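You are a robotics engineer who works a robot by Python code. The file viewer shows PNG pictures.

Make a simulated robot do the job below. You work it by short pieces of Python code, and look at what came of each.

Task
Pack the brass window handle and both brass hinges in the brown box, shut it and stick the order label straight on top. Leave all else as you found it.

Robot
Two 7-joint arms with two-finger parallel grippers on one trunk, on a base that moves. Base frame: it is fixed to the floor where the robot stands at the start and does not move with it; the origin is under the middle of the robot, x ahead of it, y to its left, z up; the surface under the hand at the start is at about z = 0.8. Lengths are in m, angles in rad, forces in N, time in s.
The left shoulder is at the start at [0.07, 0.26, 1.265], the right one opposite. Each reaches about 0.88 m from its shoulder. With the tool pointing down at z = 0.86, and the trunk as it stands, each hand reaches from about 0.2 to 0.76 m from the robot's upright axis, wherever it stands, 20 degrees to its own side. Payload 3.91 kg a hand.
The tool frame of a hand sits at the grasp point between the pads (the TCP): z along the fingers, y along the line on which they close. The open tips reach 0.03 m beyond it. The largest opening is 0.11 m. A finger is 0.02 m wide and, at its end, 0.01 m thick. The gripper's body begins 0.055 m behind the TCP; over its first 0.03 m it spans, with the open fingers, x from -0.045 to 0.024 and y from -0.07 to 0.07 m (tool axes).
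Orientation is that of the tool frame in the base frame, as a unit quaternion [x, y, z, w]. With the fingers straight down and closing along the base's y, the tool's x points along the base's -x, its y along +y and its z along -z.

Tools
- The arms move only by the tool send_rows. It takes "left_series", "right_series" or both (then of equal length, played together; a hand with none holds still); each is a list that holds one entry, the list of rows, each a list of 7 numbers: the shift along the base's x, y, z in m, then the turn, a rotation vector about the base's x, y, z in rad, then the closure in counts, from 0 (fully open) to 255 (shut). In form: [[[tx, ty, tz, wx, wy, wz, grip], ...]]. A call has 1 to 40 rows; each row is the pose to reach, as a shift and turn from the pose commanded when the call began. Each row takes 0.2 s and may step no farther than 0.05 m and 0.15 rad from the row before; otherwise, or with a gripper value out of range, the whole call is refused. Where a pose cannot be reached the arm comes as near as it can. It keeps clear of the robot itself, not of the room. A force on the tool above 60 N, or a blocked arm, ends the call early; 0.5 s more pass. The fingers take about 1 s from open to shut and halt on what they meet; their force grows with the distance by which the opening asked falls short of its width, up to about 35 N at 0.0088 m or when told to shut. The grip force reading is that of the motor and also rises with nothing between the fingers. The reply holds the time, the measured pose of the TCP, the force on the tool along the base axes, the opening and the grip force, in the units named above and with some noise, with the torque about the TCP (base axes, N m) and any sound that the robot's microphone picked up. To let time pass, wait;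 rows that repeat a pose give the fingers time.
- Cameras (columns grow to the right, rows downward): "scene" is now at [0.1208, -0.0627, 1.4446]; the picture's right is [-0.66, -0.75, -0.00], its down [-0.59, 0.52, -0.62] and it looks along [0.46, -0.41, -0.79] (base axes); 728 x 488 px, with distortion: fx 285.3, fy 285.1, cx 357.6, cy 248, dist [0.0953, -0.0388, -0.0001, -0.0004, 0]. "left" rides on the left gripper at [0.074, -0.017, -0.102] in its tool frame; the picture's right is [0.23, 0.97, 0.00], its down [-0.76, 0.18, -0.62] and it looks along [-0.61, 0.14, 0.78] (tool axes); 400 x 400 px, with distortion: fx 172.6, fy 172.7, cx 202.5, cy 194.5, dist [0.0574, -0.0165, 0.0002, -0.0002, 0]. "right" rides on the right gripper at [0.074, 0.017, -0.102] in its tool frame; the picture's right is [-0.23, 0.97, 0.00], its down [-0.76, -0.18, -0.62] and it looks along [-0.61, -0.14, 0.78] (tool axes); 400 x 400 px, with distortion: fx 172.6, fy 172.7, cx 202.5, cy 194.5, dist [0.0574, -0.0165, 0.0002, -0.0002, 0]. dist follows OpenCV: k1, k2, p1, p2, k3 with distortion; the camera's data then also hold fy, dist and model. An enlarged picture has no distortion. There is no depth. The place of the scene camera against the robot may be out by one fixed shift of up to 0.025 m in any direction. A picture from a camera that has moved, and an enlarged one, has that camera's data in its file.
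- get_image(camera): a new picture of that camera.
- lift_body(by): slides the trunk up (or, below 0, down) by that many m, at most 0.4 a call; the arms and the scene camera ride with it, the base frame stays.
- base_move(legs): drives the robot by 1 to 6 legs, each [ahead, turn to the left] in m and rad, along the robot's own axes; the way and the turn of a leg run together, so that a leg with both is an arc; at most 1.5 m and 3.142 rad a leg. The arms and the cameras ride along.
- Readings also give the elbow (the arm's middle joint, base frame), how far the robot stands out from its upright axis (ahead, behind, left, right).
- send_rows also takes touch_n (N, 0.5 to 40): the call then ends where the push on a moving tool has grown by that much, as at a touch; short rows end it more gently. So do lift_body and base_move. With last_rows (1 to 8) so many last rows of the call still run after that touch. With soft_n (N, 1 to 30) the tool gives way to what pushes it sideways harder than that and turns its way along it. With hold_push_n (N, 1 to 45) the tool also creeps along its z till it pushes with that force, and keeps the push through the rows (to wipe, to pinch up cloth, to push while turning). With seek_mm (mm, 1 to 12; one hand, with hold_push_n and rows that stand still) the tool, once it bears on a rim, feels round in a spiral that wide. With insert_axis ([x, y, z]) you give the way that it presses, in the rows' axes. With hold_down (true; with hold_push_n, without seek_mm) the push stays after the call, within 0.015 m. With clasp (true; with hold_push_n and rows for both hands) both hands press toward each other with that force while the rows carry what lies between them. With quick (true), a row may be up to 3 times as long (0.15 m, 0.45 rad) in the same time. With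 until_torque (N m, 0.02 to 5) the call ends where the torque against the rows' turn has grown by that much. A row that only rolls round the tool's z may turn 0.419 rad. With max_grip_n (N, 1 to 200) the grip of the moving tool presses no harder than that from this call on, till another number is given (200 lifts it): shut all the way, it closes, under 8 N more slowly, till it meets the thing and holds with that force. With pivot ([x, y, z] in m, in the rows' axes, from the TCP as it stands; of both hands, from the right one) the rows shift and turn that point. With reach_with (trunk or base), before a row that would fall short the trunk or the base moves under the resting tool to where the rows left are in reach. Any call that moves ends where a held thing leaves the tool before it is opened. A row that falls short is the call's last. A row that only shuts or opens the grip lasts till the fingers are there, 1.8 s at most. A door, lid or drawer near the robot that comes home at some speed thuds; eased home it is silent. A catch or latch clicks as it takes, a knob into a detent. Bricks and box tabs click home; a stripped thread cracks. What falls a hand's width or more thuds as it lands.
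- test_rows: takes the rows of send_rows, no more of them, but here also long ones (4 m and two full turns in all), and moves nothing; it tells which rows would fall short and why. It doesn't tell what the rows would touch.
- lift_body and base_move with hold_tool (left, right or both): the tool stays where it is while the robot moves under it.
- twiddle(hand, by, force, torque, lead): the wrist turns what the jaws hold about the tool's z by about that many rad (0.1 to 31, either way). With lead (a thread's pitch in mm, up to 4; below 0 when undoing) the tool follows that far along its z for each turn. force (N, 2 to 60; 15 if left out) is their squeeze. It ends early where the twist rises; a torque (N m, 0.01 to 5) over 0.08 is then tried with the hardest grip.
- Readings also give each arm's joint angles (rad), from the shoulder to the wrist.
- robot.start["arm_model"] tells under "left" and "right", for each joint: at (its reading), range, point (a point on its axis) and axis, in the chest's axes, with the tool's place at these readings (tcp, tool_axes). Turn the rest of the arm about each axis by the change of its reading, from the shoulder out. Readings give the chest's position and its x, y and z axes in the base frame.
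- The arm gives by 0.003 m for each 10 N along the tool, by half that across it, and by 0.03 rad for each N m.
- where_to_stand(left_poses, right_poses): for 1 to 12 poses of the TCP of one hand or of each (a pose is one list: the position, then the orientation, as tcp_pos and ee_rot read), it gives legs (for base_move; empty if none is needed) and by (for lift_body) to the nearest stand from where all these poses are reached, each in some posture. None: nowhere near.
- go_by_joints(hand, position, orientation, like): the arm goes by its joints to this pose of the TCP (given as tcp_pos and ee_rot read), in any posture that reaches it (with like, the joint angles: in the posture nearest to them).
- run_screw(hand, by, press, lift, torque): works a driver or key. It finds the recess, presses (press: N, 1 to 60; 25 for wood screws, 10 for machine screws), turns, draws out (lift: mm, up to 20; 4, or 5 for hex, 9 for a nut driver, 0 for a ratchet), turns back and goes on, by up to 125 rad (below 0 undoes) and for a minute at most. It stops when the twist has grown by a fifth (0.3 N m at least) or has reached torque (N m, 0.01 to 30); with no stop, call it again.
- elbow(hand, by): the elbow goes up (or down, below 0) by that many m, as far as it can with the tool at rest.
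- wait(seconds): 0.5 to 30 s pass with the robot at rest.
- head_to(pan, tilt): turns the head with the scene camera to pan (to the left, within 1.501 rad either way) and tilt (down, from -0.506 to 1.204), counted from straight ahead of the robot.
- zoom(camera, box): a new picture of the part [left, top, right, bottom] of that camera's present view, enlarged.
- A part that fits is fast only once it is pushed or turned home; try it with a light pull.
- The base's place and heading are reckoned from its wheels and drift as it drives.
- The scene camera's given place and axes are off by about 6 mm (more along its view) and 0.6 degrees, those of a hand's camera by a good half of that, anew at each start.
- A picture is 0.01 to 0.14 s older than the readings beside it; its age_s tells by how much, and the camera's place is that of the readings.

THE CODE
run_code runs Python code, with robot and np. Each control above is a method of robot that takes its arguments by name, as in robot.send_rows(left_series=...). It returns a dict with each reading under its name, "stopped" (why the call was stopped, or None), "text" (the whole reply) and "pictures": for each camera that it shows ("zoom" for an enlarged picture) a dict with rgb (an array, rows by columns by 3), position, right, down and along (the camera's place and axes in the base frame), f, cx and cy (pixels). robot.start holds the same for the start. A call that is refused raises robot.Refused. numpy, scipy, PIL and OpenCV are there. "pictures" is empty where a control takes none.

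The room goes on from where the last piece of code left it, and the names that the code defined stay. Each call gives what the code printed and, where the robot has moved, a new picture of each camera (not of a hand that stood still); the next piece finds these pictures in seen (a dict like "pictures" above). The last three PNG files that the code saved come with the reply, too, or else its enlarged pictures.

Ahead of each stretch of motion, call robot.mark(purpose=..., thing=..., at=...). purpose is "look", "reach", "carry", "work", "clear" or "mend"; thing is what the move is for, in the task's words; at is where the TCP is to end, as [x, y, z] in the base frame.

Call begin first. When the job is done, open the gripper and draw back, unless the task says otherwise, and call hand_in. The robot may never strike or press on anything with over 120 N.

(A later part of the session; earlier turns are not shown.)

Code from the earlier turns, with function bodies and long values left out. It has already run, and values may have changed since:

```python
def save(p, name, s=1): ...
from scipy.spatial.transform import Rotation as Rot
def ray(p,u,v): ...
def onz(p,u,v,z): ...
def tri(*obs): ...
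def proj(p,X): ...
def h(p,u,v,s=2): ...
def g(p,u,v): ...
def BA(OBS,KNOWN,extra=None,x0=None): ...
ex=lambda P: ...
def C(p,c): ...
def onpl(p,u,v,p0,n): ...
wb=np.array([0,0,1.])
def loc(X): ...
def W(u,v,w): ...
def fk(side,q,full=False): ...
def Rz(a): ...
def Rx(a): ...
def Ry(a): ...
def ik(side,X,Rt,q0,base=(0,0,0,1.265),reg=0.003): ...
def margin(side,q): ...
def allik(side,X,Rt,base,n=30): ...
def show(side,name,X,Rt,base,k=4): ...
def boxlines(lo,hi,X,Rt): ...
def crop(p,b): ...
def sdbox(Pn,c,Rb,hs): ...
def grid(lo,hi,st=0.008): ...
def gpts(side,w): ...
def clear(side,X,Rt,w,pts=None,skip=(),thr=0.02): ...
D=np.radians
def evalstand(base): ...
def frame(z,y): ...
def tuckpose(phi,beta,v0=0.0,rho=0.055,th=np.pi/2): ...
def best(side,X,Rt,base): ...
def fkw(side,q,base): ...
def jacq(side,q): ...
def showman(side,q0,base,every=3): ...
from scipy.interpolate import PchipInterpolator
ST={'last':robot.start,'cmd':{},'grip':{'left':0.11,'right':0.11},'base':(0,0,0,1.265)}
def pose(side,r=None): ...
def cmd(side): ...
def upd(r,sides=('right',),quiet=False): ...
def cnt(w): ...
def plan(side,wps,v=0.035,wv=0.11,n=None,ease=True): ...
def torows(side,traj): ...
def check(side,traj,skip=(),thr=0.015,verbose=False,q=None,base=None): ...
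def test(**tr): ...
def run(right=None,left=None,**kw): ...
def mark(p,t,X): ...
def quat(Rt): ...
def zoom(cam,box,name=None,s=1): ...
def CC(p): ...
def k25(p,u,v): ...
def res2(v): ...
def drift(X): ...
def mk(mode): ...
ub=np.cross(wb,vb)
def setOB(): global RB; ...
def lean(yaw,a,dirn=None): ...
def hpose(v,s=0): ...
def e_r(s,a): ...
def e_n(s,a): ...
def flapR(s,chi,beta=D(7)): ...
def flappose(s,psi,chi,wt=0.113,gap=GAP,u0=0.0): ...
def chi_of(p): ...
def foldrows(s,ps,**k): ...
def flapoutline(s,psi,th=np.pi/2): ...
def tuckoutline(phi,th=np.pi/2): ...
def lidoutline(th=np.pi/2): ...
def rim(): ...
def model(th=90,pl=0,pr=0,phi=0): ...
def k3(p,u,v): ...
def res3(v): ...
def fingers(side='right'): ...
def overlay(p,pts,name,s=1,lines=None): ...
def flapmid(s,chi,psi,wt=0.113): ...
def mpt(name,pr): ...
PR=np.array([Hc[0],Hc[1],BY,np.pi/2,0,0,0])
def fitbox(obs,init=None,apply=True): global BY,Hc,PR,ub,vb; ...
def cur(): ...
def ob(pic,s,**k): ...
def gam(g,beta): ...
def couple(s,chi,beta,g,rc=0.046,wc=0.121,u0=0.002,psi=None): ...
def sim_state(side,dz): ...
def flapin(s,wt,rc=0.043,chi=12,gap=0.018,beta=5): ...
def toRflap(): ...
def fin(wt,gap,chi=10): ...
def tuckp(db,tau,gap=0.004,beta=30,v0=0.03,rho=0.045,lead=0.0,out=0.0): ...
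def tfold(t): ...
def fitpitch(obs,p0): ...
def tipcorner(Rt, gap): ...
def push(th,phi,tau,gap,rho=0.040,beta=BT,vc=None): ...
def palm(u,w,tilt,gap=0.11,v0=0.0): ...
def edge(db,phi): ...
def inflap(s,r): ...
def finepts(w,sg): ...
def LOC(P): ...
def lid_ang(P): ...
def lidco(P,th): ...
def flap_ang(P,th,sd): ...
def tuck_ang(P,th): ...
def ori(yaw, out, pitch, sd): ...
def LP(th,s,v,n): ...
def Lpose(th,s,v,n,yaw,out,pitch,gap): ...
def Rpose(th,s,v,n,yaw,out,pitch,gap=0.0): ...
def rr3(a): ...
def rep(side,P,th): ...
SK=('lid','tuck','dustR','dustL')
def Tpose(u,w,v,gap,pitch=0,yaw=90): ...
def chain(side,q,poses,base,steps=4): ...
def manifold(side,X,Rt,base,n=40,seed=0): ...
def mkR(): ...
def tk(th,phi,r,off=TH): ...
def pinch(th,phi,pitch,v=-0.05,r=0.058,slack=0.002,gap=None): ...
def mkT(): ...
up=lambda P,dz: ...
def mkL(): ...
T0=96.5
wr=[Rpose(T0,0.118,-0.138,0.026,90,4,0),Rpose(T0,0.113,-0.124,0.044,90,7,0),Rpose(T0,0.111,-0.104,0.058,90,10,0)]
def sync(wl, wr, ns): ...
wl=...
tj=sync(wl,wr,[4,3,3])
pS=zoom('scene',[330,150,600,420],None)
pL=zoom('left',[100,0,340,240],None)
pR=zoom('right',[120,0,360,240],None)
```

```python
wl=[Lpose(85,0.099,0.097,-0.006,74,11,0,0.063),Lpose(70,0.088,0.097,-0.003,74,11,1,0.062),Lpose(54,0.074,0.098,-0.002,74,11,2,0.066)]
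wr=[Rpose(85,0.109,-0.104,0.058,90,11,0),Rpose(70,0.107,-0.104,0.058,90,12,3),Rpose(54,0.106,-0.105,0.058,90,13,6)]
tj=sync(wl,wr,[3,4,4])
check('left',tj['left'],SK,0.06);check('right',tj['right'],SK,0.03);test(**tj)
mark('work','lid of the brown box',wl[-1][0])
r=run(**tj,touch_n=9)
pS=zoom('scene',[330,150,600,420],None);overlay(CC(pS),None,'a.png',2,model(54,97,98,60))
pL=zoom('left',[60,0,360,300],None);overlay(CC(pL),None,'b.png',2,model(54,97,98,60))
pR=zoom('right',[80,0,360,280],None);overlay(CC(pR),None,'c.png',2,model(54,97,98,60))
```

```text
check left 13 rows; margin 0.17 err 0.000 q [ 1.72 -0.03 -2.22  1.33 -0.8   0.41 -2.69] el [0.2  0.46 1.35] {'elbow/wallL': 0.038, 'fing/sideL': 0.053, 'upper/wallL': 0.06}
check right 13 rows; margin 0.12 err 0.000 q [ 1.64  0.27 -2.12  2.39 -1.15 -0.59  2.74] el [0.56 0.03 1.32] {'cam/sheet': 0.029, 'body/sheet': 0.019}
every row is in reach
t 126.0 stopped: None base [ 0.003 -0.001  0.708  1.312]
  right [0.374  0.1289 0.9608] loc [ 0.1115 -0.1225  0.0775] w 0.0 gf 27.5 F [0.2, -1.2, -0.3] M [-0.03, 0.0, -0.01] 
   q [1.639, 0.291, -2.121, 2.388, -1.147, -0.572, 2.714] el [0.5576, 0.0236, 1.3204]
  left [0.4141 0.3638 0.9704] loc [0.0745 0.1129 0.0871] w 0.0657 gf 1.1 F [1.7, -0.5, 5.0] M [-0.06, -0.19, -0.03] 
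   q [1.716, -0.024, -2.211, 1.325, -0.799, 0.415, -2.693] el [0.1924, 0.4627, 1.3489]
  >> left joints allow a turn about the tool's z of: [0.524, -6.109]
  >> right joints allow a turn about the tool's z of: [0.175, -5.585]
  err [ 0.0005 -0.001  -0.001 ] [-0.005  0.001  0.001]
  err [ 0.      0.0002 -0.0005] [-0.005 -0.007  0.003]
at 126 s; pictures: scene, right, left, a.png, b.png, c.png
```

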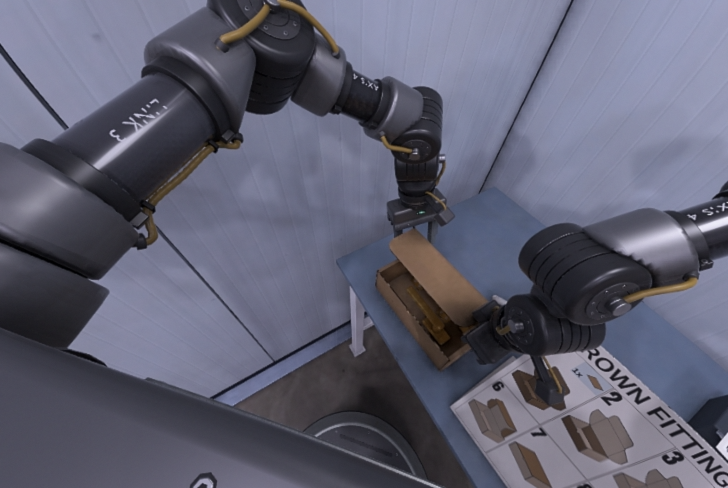

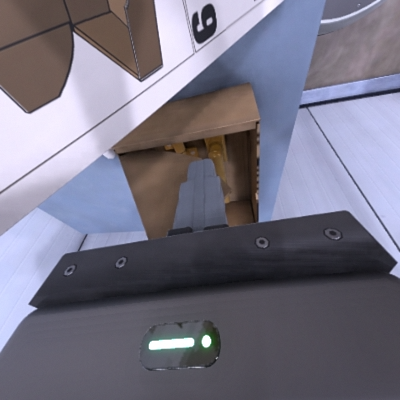

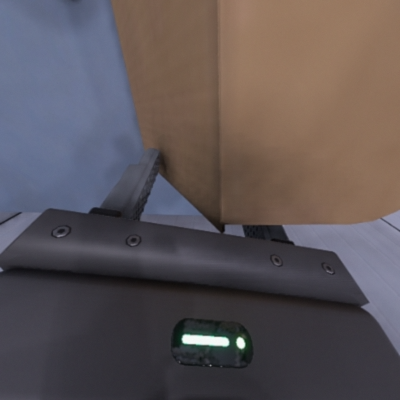

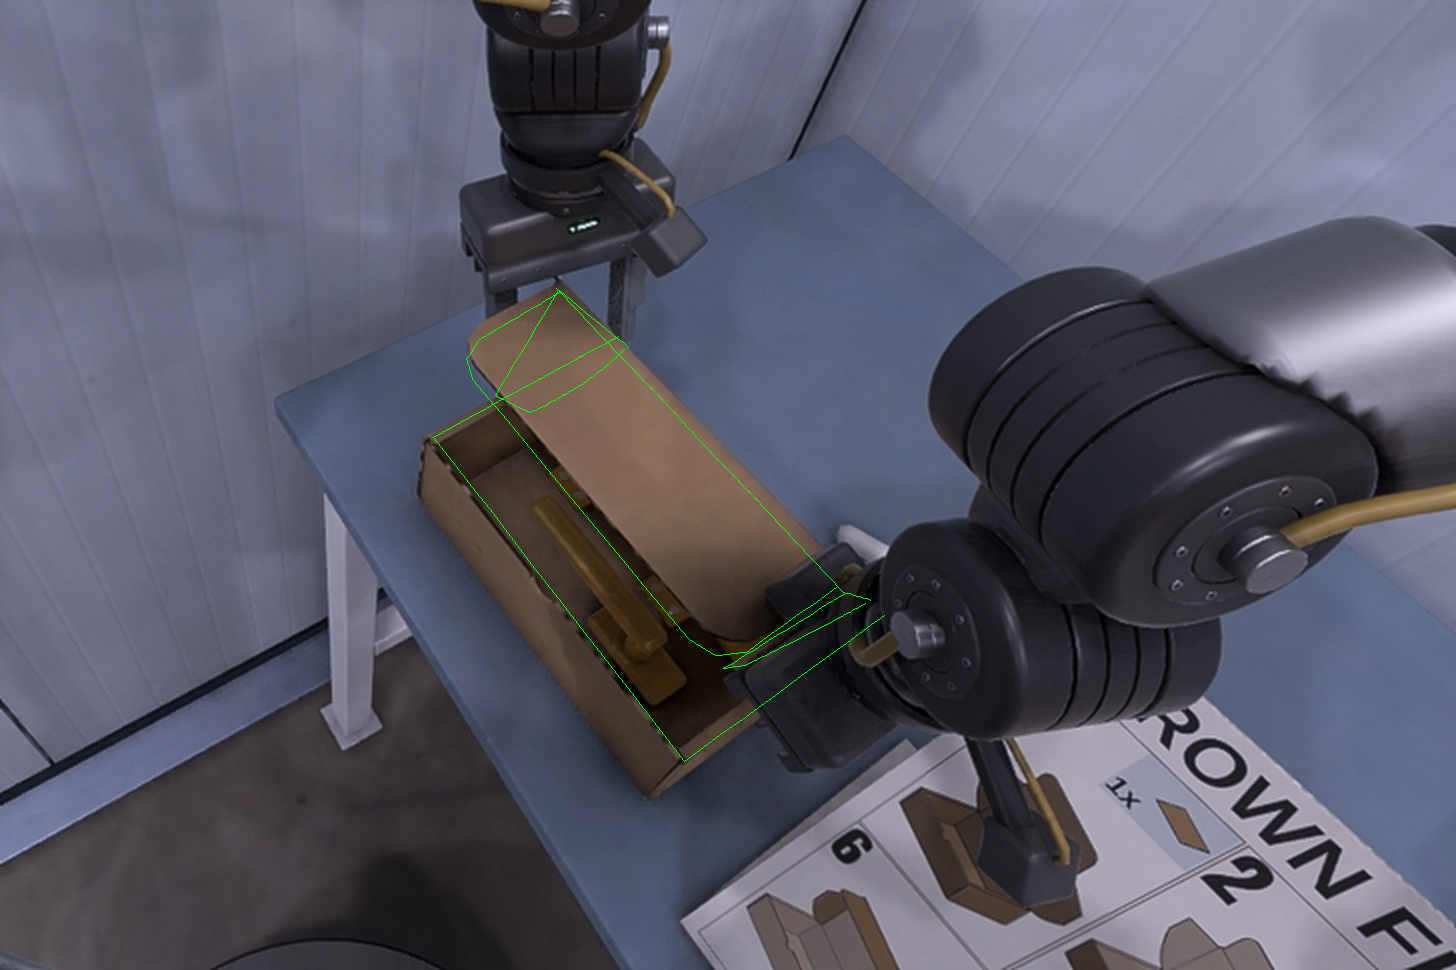

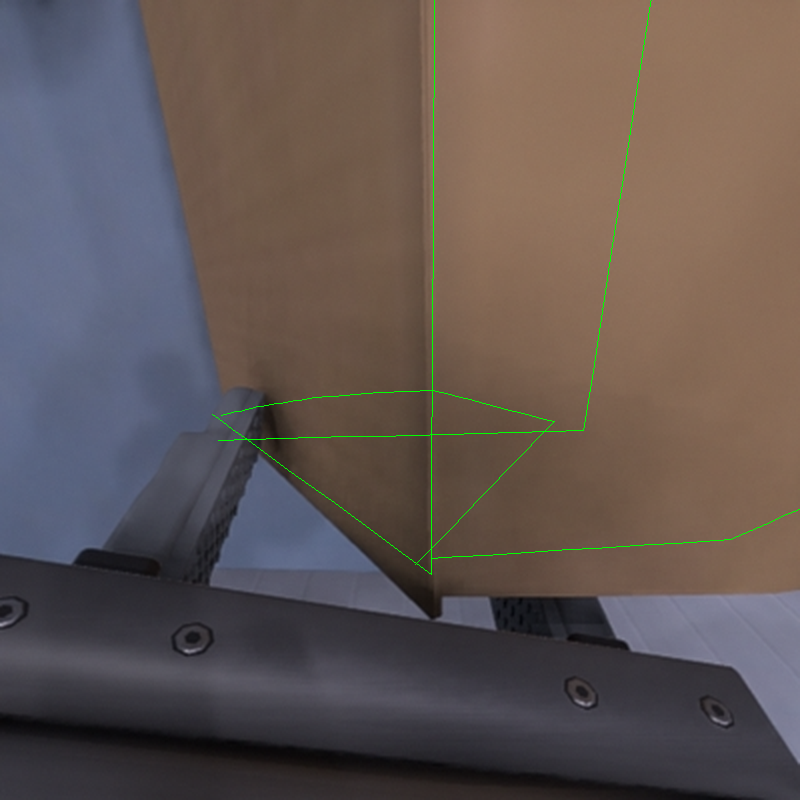

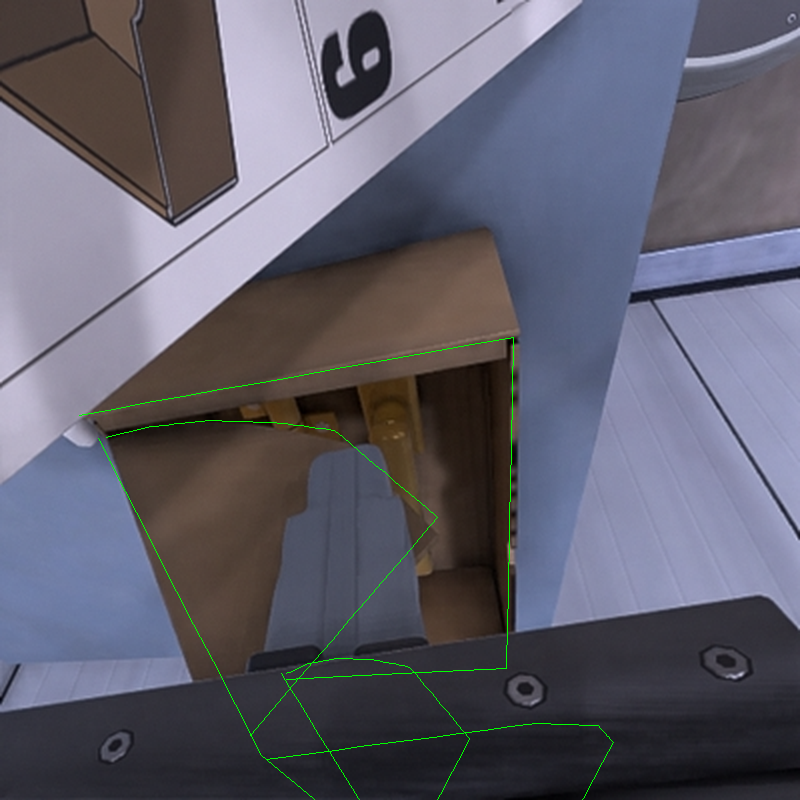

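```python
pS=zoom('scene',[365,225,465,325],None);save(pS,'a.png',2)
pR=zoom('right',[190,170,290,270],None);save(pR,'b.png',2)
pS2=zoom('scene',[360,215,510,385],None);overlay(CC(pS2),None,'c.png',2,model(55,97,98,58))
print(ST['last']['left_ft_force'],ST['last']['right_ft_force'])
```

```text
[1.7, -0.5, 5.0] [0.2, -1.2, -0.3]
at 126 s; pictures: a.png, b.png, c.png
```

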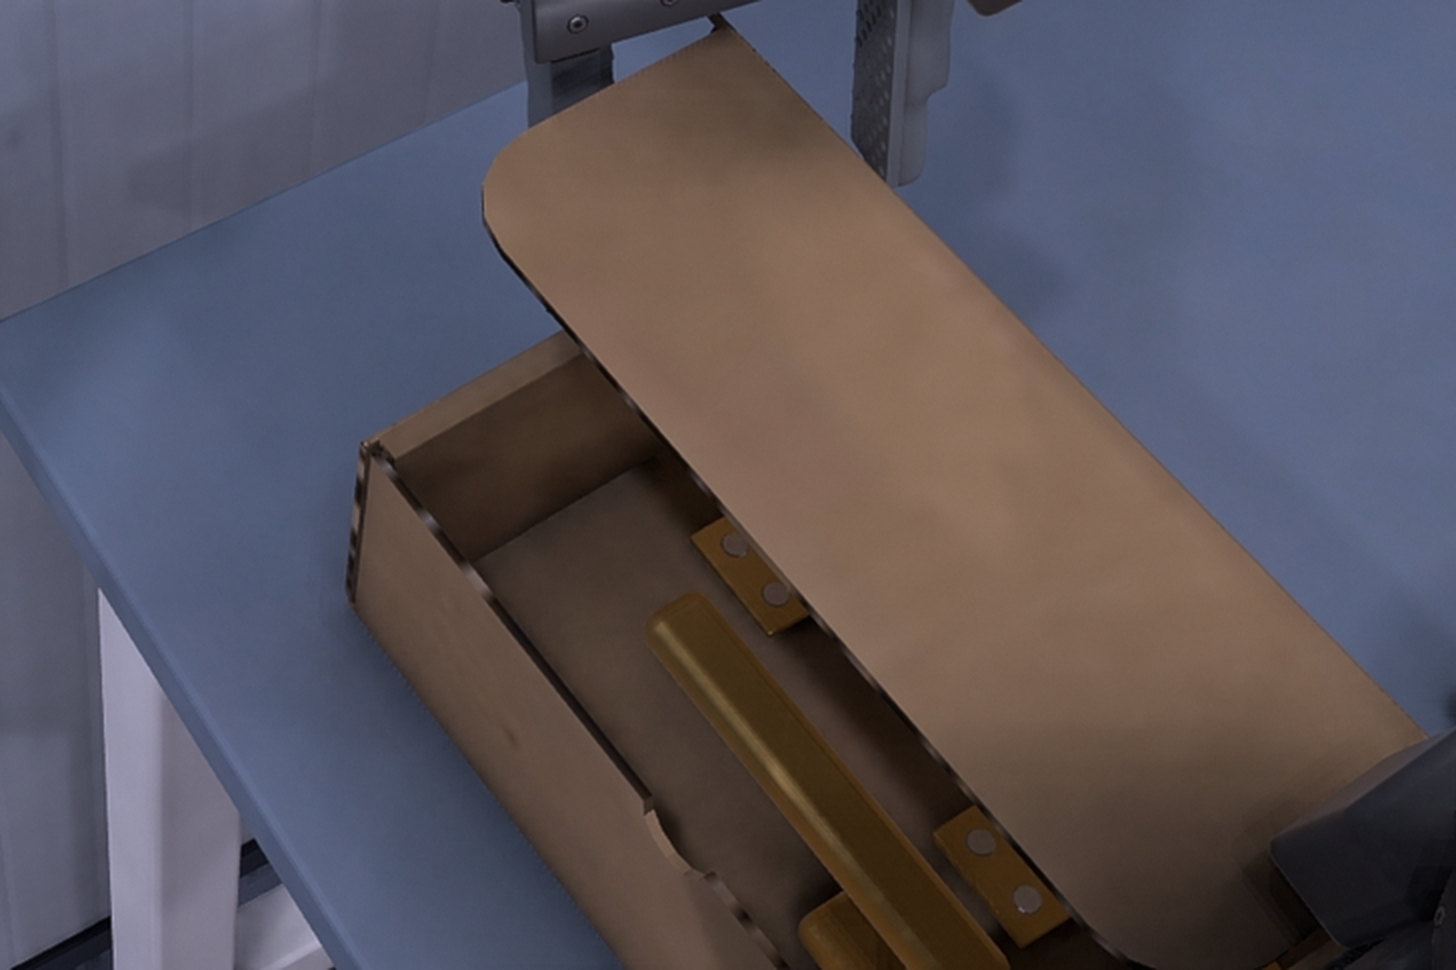

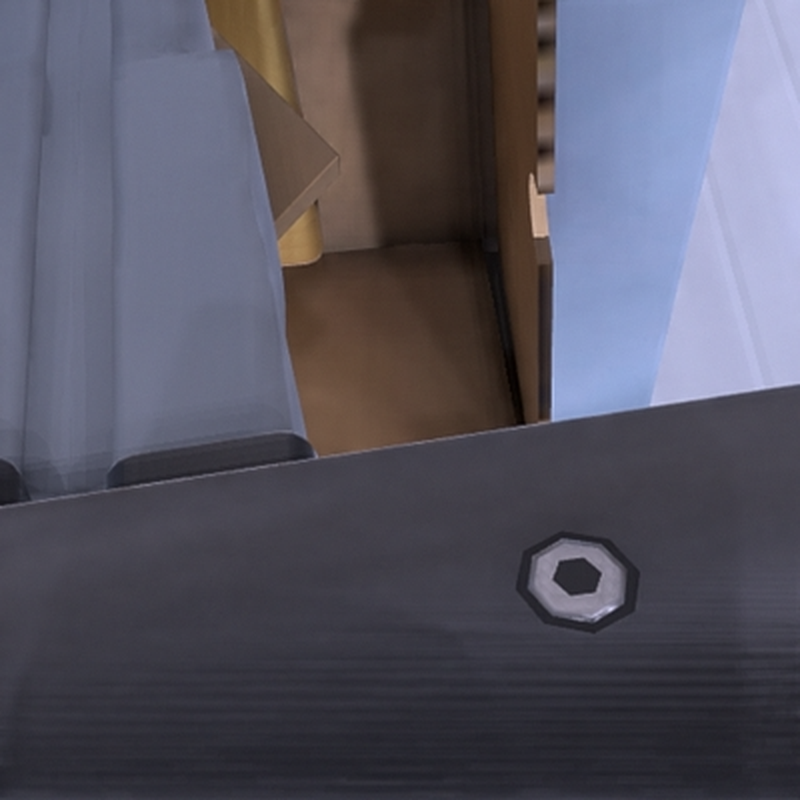

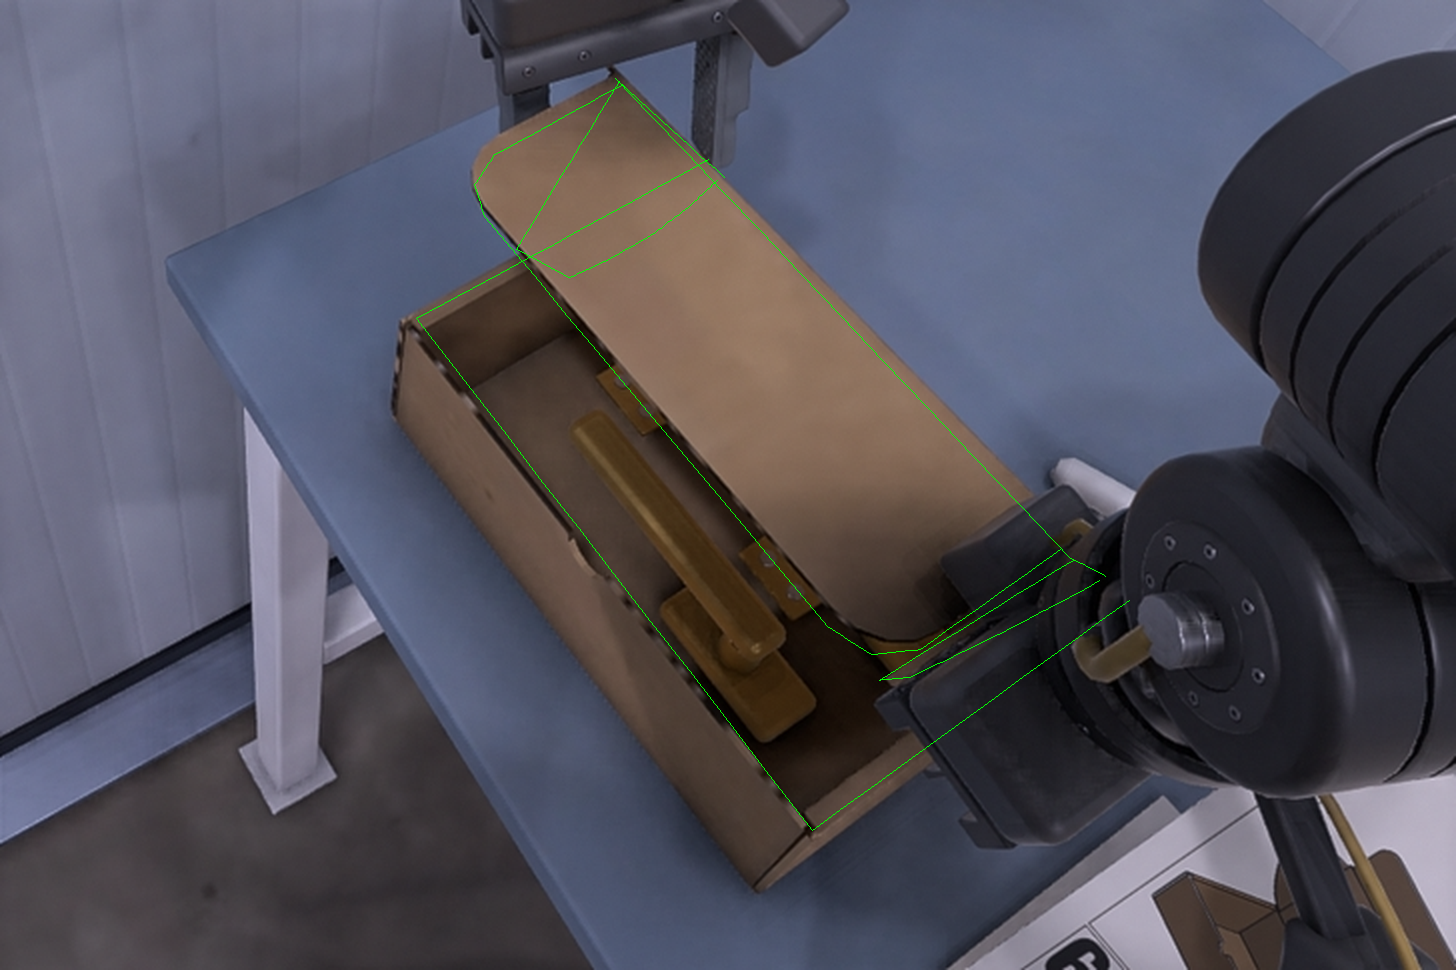

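```python
pR=zoom('right',[80,0,360,280],None)
fitbox(ob(pS2,2,FLtop=(401,320),FRtop=(812,831),lidL=(610,68),FLbot=(393,414),FRbot=(757,892),tuckL=(483,209),tuckR=(836,616))+ob(pL,2,lidL=(438,614))+ob(pR,2,FRtop=(519,333),BRtop=(80,413),Rtip=(436,518)),dict(th=56,pl=98,pr=98,phi=58))
overlay(CC(pS2),None,'a.png',2,cur());overlay(CC(pL),None,'b.png',2,cur());overlay(CC(pR),None,'c.png',2,cur())
th=np.degrees(PR[3]);rep('left',pose('left')+(0.0657,),th);rep('right',pose('right')+(0.0,),th)
```

```text
shift [0.003  0.0033] yaw 0.2 th 56.8 pl 98.0 pr 90.8 phi 57.7 res {'FLtop': 0.9, 'FRtop': 0.9, 'lidL': 2.8, 'FLbot': 0.6, 'FRbot': 0.9, 'tuckL': 0.7, 'tuckR': 0.2, 'BRtop': 2.0, 'Rtip': 0.5}
l th 56.81198381827925 tcp [0.07  0.111 0.087] lid (56.4, 0.074, 0.086) flap (98.2, 0.055, 0.104) tuck(f) (133.9, 0.074, 0.107) tuck(b) (23.7, 0.025, 0.107) lid(b) (68.7, 0.154, 0.108) low 0.052
r th 56.81198381827925 tcp [ 0.111 -0.124  0.078] lid None flap (95.2, 0.054, 0.097) tuck(f) None tuck(b) (54.1, 0.077, -0.104) lid(b) None low 0.045
at 126 s; pictures: a.png, b.png, c.png
```

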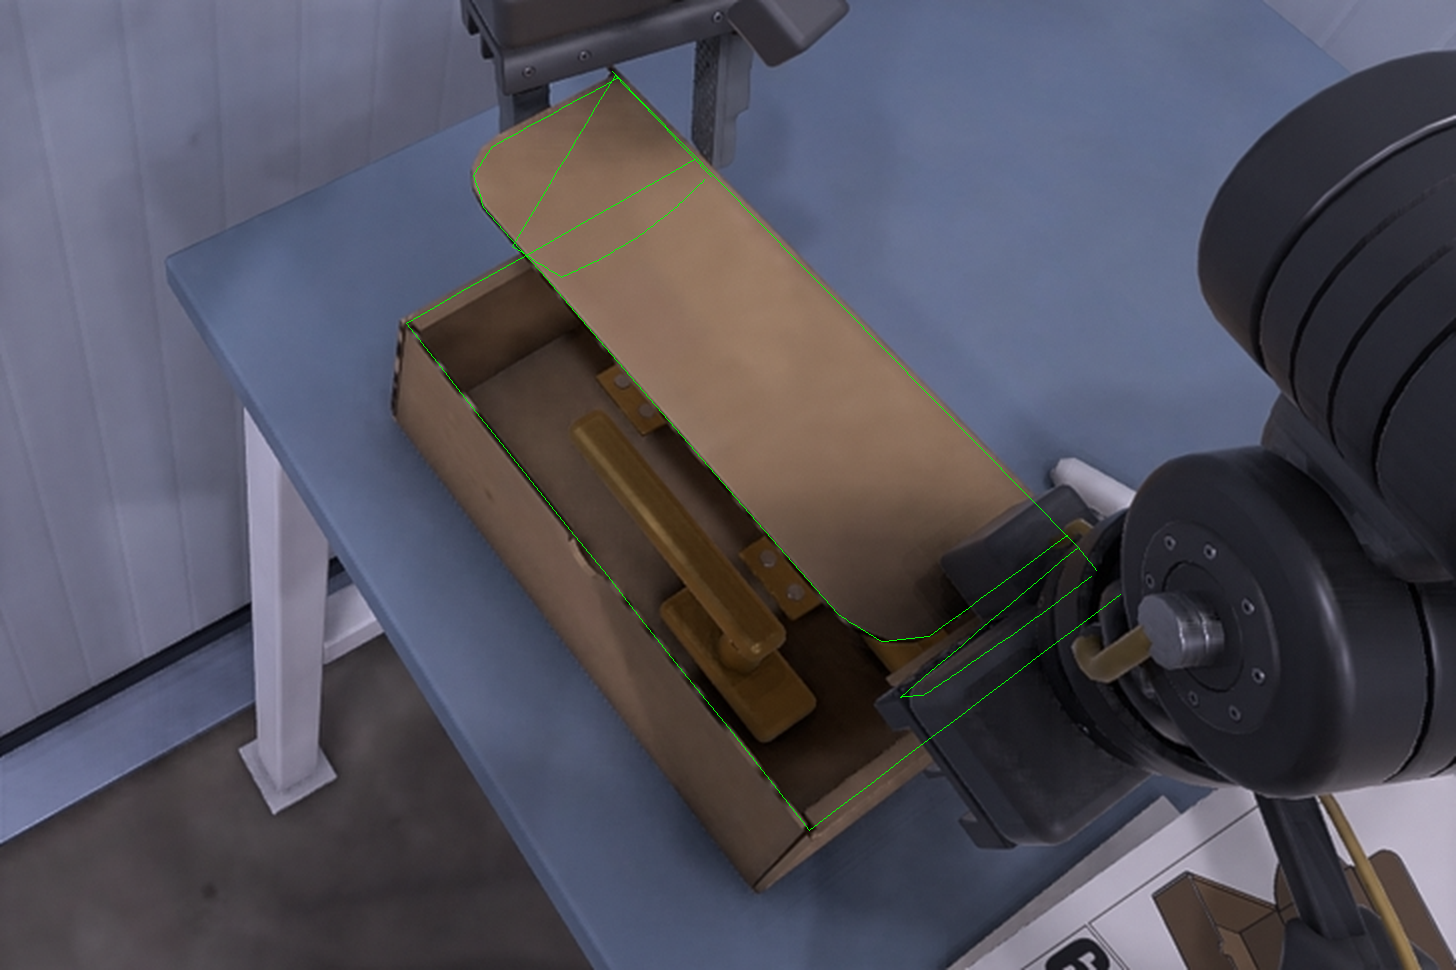

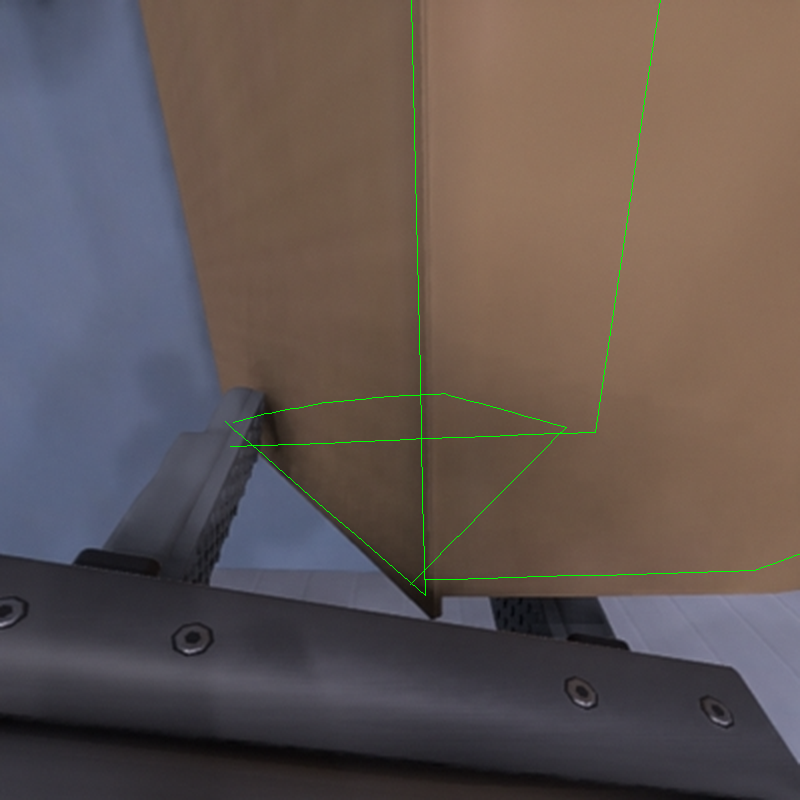

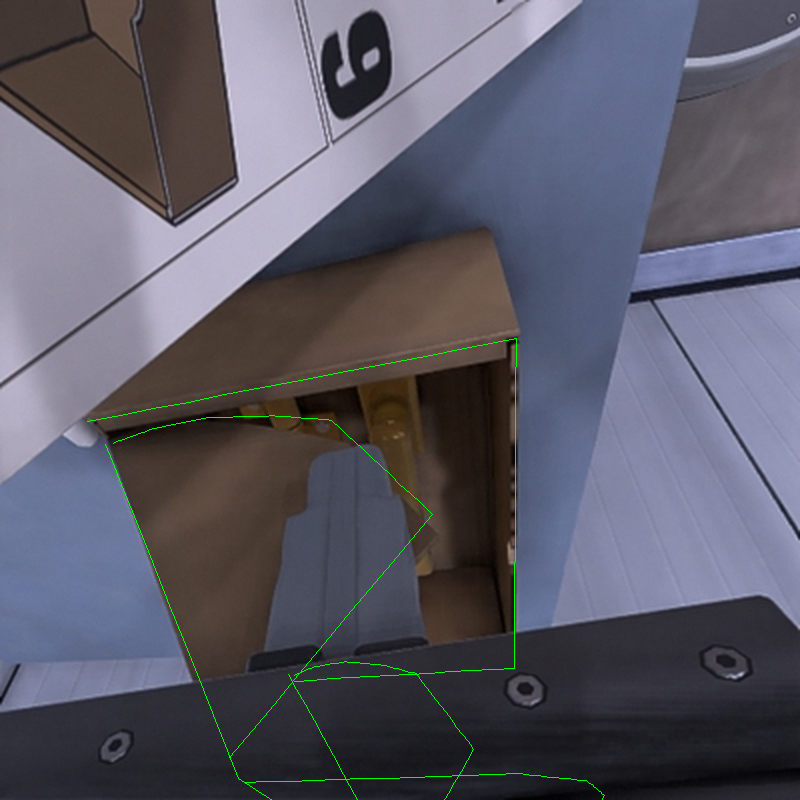

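```python
def swing(side,dth,tip,dpitch=0,gap=None,dv=0):
    X,Rt=cmd(side);P=X+Rt@np.array(tip);L=loc(P);a=D(dth)
    Pn=W(L[0]*np.cos(a)-L[2]*np.sin(a),L[1]+dv,L[0]*np.sin(a)+L[2]*np.cos(a))
    Rn=Rot.from_rotvec(np.cross(wb,ub)*D(dpitch)).as_matrix()@Rt
    return Pn-Rn@np.array(tip),Rn,(ST['grip'][side] if gap is None else gap)
wl=[swing('left',-8,[0.0,-0.033,0.03],0)];wr=[swing('right',-8,[-0.01,0,0.03],2,dv=0.002)]
rep('left',wl[0],48.6);rep('right',wr[0],48.6)
tj=sync(wl,wr,[2])
check('left',tj['left'],SK,0.06);check('right',tj['right'],SK,0.03);test(**tj)
mark('work','lid of the brown box',wl[-1][0])
r=run(**tj,touch_n=5)
pS=zoom('scene',[360,215,510,385],None);overlay(CC(pS),None,'a.png',2,model(48.6,97,97,58))
pR=zoom('right',[80,0,360,280],None);overlay(CC(pR),None,'c.png',2,model(48.6,97,97,58))
```

```text
l th 48.6 tcp [0.078 0.111 0.082] lid (48.8, 0.075, 0.086) flap (99.0, 0.05, 0.112) tuck(f) (131.6, 0.065, 0.107) tuck(b) None lid(b) (65.2, 0.152, 0.108) low 0.047
r th 48.6 tcp [ 0.118 -0.121  0.063] lid None flap (98.6, 0.054, 0.097) tuck(f) (129.8, 0.078, -0.105) tuck(b) (49.0, 0.076, -0.101) lid(b) (56.6, 0.152, -0.111) low 0.030
check left 4 rows; margin 0.31 err 0.000 q [ 1.71 -0.01 -2.22  1.37 -0.8   0.38 -2.68] el [0.19 0.47 1.35] {'fing/sideL': 0.047, 'elbow/wallL': 0.032, 'upper/wallL': 0.054, 'fore/wallL': 0.057}
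check right 4 rows; margin 0.12 err 0.000 q [ 1.6   0.2  -2.16  2.37 -1.19 -0.64  2.81] el [0.54 0.05 1.31] {'body/sheet': 0.02}
every row is in reach
t 127.3 stopped: None base [ 0.003 -0.001  0.708  1.306]
  right [0.3668 0.1313 0.9446] loc [ 0.1178 -0.1215  0.0613] w 0.0 gf 27.2 F [-0.1, -1.2, 0.0] M [-0.01, 0.02, 0.03] 
   q [1.623, 0.215, -2.162, 2.381, -1.168, -0.623, 2.793] el [0.5449, 0.0517, 1.3057]
  left [0.4071 0.3635 0.9651] loc [0.0767 0.1105 0.0818] w 0.0659 gf 1.2 F [2.2, 0.5, 4.6] M [-0.13, -0.25, 0.05] 
   q [1.719, -0.003, -2.206, 1.367, -0.798, 0.389, -2.681] el [0.1887, 0.4656, 1.3425]
  >> left joints allow a turn about the tool's z of: [0.524, -5.934]
  >> right joints allow a turn about the tool's z of: [0.175, -5.76]
  err [ 0.0004 -0.0006 -0.0015] [-0.006  0.003  0.   ]
  err [ 0.0012 -0.     -0.0001] [-0.009 -0.009  0.004]
at 127 s; pictures: scene, right, left, a.png, c.png
```

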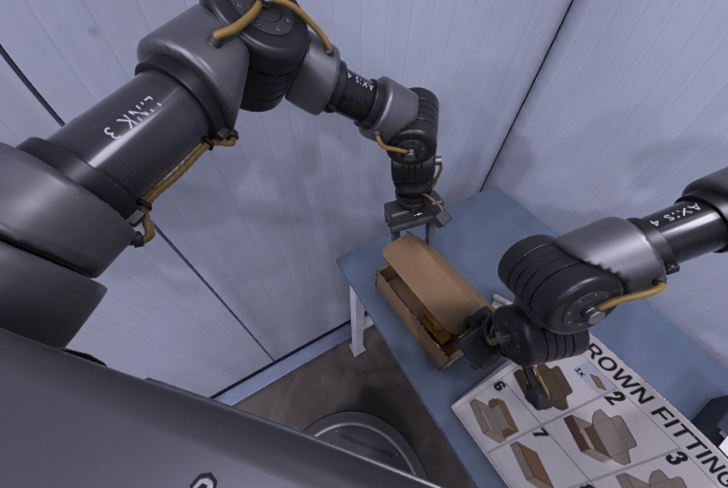

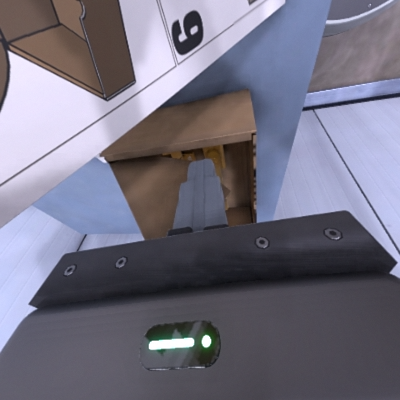

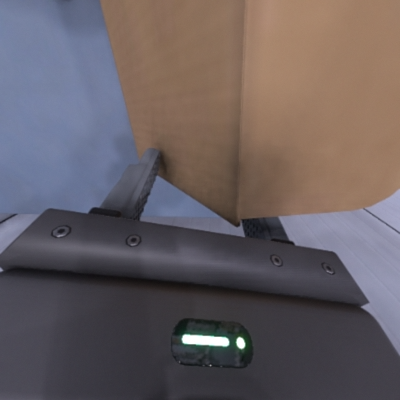

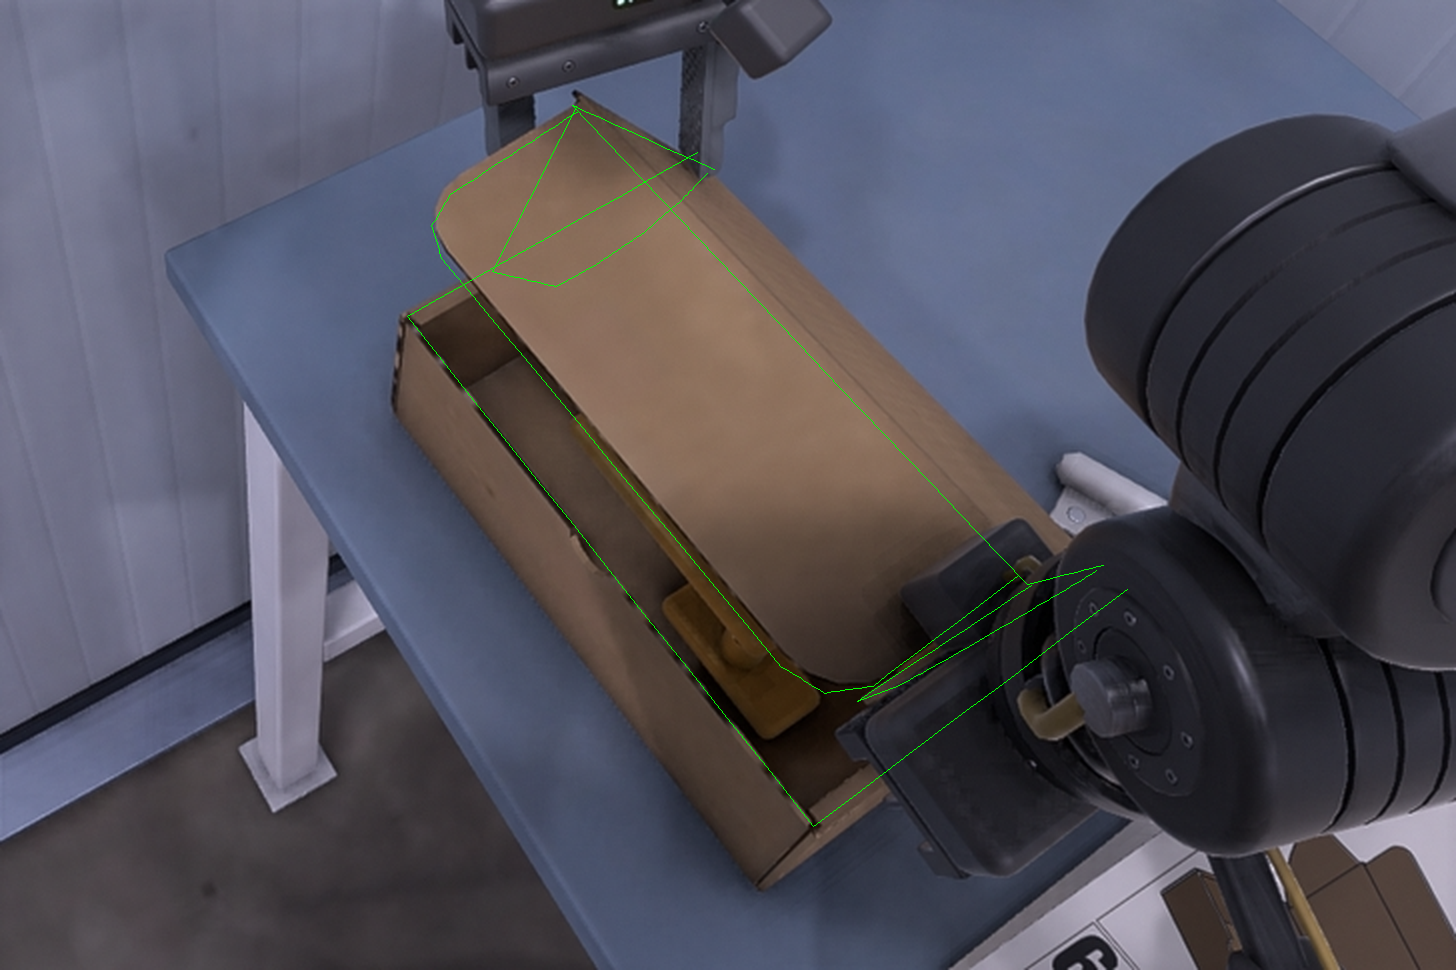

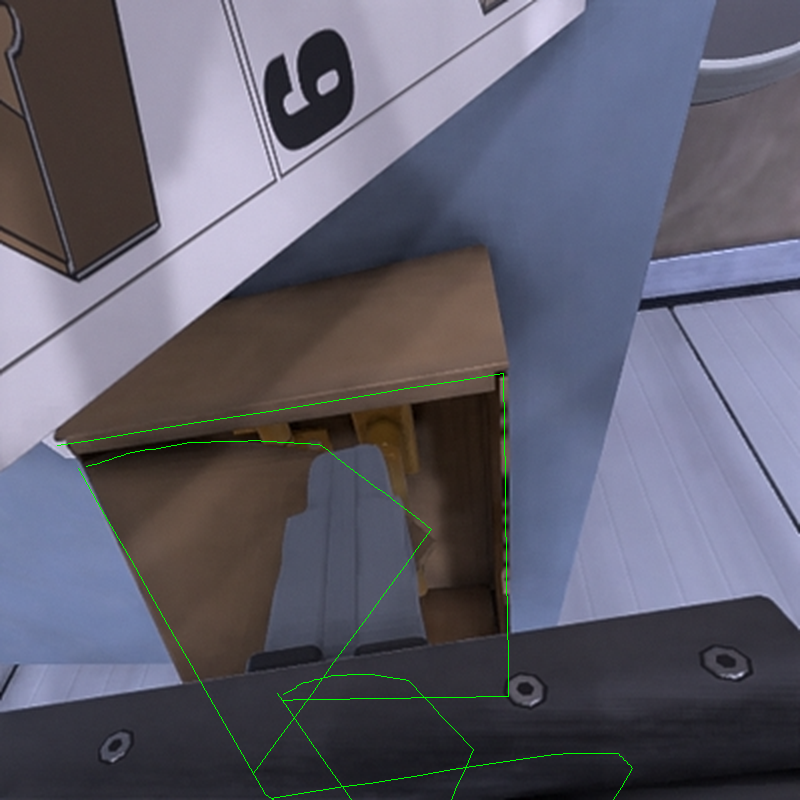

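```python
pL=zoom('left',[60,0,360,300],None)
fitbox(ob(pS,2,FLtop=(401,316),FRtop=(814,826),lidL=(576,92),FLbot=(393,411),FRbot=(760,890),tuckL=(445,245),tuckR=(790,655))+ob(pR,2,FRtop=(507,368),BRtop=(56,438),Rtip=(434,546)),dict(th=50,pl=98,pr=98,phi=58))
from scipy.spatial import cKDTree
def hand_cloud(side,P):
    X,Rt,w=P;G=gpts(side,max(w,0));c=np.vstack(list(G.values()))
    an=np.linspace(0,2*np.pi,24,endpoint=False)
    cy=[np.c_[r*np.cos(an),r*np.sin(an),np.full(24,-z)] for z,r in[(0.11,0.04),(0.125,0.04),(0.14,0.04),(0.16,0.045),(0.18,0.055),(0.2,0.055),(0.23,0.06),(0.26,0.06)]]
    return np.vstack([c]+cy)@Rt.T+X
def mutual(Pl,Pr): return round(float(cKDTree(hand_cloud('left',Pl)).query(hand_cloud('right',Pr))[0].min()),3)
TH0=float(np.degrees(PR[3]));VP=-0.048
def tipR(u,v,w,out,pitch,gap=0.0):
    Rt=ori(90,out,pitch,-1);return W(u,v,w)-Rt@np.array([-0.01,gap/2,0.03]),Rt,gap
print(loc(cmd('right')[0]+cmd('right')[1]@np.array([-0.01,0,0.03])))
wr=[tipR(0.114,-0.119,0.058,8,8),tipR(0.146,-0.118,0.120,2,11,0.05),pinch(TH0,42,14,VP,gap=0.085)]
tr=plan('right',wr,v=0.022)
for a in tr: rep('right',a,TH0);print('      mutual',mutual(cmd('left')+(0.066,),a))
check('right',tr,SK,0.03);test(right=tr)
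```

```text
shift [0.0007 0.0001] yaw 0.2 th 50.4 pl 98.0 pr 97.6 phi 56.2 res {'FLtop': 0.3, 'FRtop': 0.9, 'lidL': 0.5, 'FLbot': 1.5, 'FRbot': 1.2, 'tuckL': 0.2, 'tuckR': 0.3, 'BRtop': 1.2, 'Rtip': 0.6}
[ 0.1136 -0.1046  0.0361]
r th 50.36015914134868 tcp [ 0.118 -0.125  0.069] lid None flap (93.3, 0.053, 0.099) tuck(f) None tuck(b) (48.1, 0.072, -0.104) lid(b) (63.7, 0.152, -0.106) low 0.036
      mutual 0.125
r th 50.36015914134868 tcp [ 0.118 -0.132  0.082] lid None flap (85.1, 0.062, 0.119) tuck(f) None tuck(b) (31.2, 0.062, -0.104) lid(b) None low 0.049
      mutual 0.125
r th 50.36015914134868 tcp [ 0.119 -0.133  0.102] lid None flap (81.0, 0.045, 0.131) tuck(f) None tuck(b) (22.6, 0.074, -0.107) lid(b) None low 0.069
      mutual 0.12
r th 50.36015914134868 tcp [ 0.123 -0.132  0.125] lid None flap (64.5, 0.017, 0.14) tuck(f) None tuck(b) None lid(b) None low 0.092
      mutual 0.116
r th 50.36015914134868 tcp [ 0.126 -0.131  0.145] lid None flap None tuck(f) None tuck(b) None lid(b) None low 0.110
      mutual 0.116
r th 50.36015914134868 tcp [ 0.127 -0.128  0.155] lid None flap None tuck(f) None tuck(b) None lid(b) None low 0.118
      mutual 0.115
r th 50.36015914134868 tcp [ 0.127 -0.119  0.16 ] lid None flap None tuck(f) None tuck(b) None lid(b) None low 0.122
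      mutual 0.107
r th 50.36015914134868 tcp [ 0.126 -0.101  0.164] lid None flap None tuck(f) (46.0, 0.066, -0.106) tuck(b) None lid(b) None low 0.124
      mutual 0.09
r th 50.36015914134868 tcp [ 0.124 -0.077  0.166] lid None flap None tuck(f) (45.1, 0.068, -0.087) tuck(b) None lid(b) None low 0.126
      mutual 0.067
r th 50.36015914134868 tcp [ 0.122 -0.058  0.167] lid None flap None tuck(f) (45.0, 0.068, -0.068) tuck(b) None lid(b) None low 0.126
      mutual 0.049
r th 50.36015914134868 tcp [ 0.121 -0.048  0.167] lid None flap None tuck(f) (45.2, 0.067, -0.043) tuck(b) None lid(b) None low 0.125
      mutual 0.039
check right 11 rows; margin 0.02 err 0.000 q [ 2.1  -0.12 -2.21  2.17 -0.96  0.03  2.84] el [0.43 0.11 1.48] {'body/sheet': 0.02}
every row is in reach
at 127 s; pictures: scene, 250_zoom.png
```

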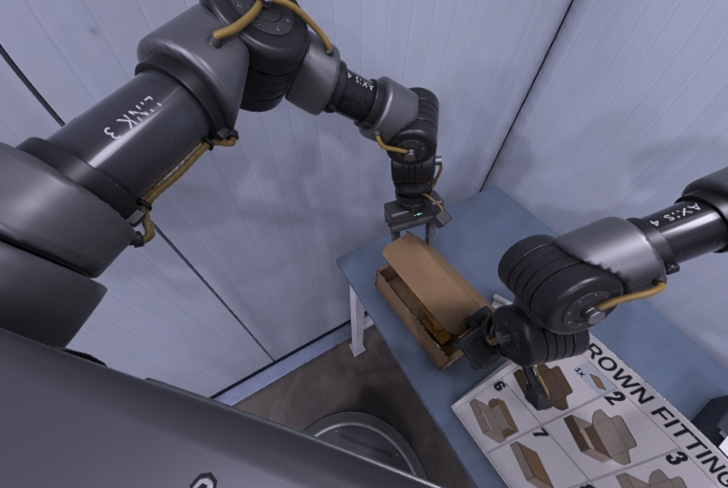

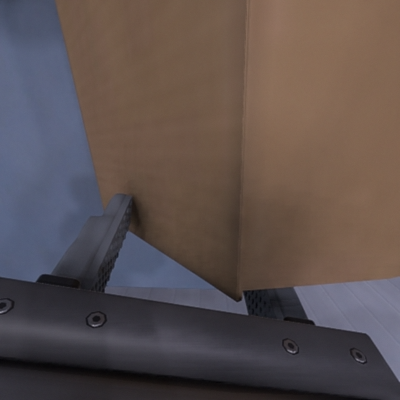

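```python
wr=[tipR(0.113,-0.119,0.058,9,5),tipR(0.144,-0.117,0.127,5,5,0.05),pinch(TH0,43,13,VP,gap=0.085)]
tr=plan('right',wr,v=0.024)
check('right',tr,SK,0.03,verbose=True)
mark('reach','tuck flap of the brown box',wr[-1][0])
r=run(right=tr);print(ST['last']['left_ft_force'],loc(pose('left')[0]))
pS=zoom('scene',[360,215,510,385],None);overlay(CC(pS),None,'a.png',2,model(TH0,97,89,56))
pR=zoom('right',[60,0,360,300],None);overlay(CC(pR),None,'c.png',2,model(TH0,97,89,56))
```

```text
[0.367 0.127 0.953] [ 1.64  0.22 -2.15  2.4  -1.16 -0.58  2.79] 0.0 {'body/sheet': 0.019}
   [0.369 0.12  0.967] [ 1.69  0.26 -2.12  2.42 -1.15 -0.48  2.77] 0.0 {'body/sheet': 0.017}
   [0.367 0.12  0.992] [ 1.76  0.24 -2.09  2.45 -1.15 -0.38  2.81] 0.0 {'body/sheet': 0.023}
   [0.365 0.121 1.019] [ 1.84  0.23 -2.05  2.48 -1.15 -0.28  2.85] 0.0 {}
   [0.363 0.123 1.039] [ 1.9   0.23 -2.02  2.49 -1.15 -0.2   2.87] 0.0 {}
   [0.362 0.128 1.044] [ 1.91  0.21 -2.01  2.46 -1.15 -0.15  2.87] 0.0 {}
   [0.362 0.145 1.046] [ 1.93  0.16 -2.01  2.4  -1.17 -0.1   2.86] 0.0 {}
   [0.363 0.172 1.048] [ 1.93  0.08 -2.    2.3  -1.19 -0.05  2.84] 0.0 {}
   [0.363 0.193 1.049] [ 1.94  0.02 -2.01  2.21 -1.21 -0.01  2.82] 0.0 {}
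   [0.363 0.205 1.049] [ 1.94 -0.01 -2.01  2.16 -1.22  0.    2.81] 0.0 {}
check right 10 rows; margin 0.03 err 0.000 q [ 1.94 -0.01 -2.01  2.16 -1.22  0.    2.81] el [0.48 0.1  1.43] {'body/sheet': 0.017}
t 129.7 stopped: None base [ 0.003 -0.001  0.708  1.307]
  right [0.3624 0.2055 1.0482] loc [ 0.1213 -0.0474  0.1649] w 0.0852 gf 0.0 F [0.9, -0.8, -0.6] M [0.0, 0.0, 0.0] 
   q [1.934, 0.003, -2.004, 2.159, -1.232, 0.005, 2.789] el [0.4749, 0.0993, 1.4272]
  >> right joints allow a turn about the tool's z of: [0.175, -5.76]
  err [-0.0006  0.0006 -0.0007] [-0.005  0.002  0.003]
[2.2, 1.3, 3.6] [0.0772 0.1098 0.082 ]
at 130 s; pictures: scene, right, a.png, c.png
```

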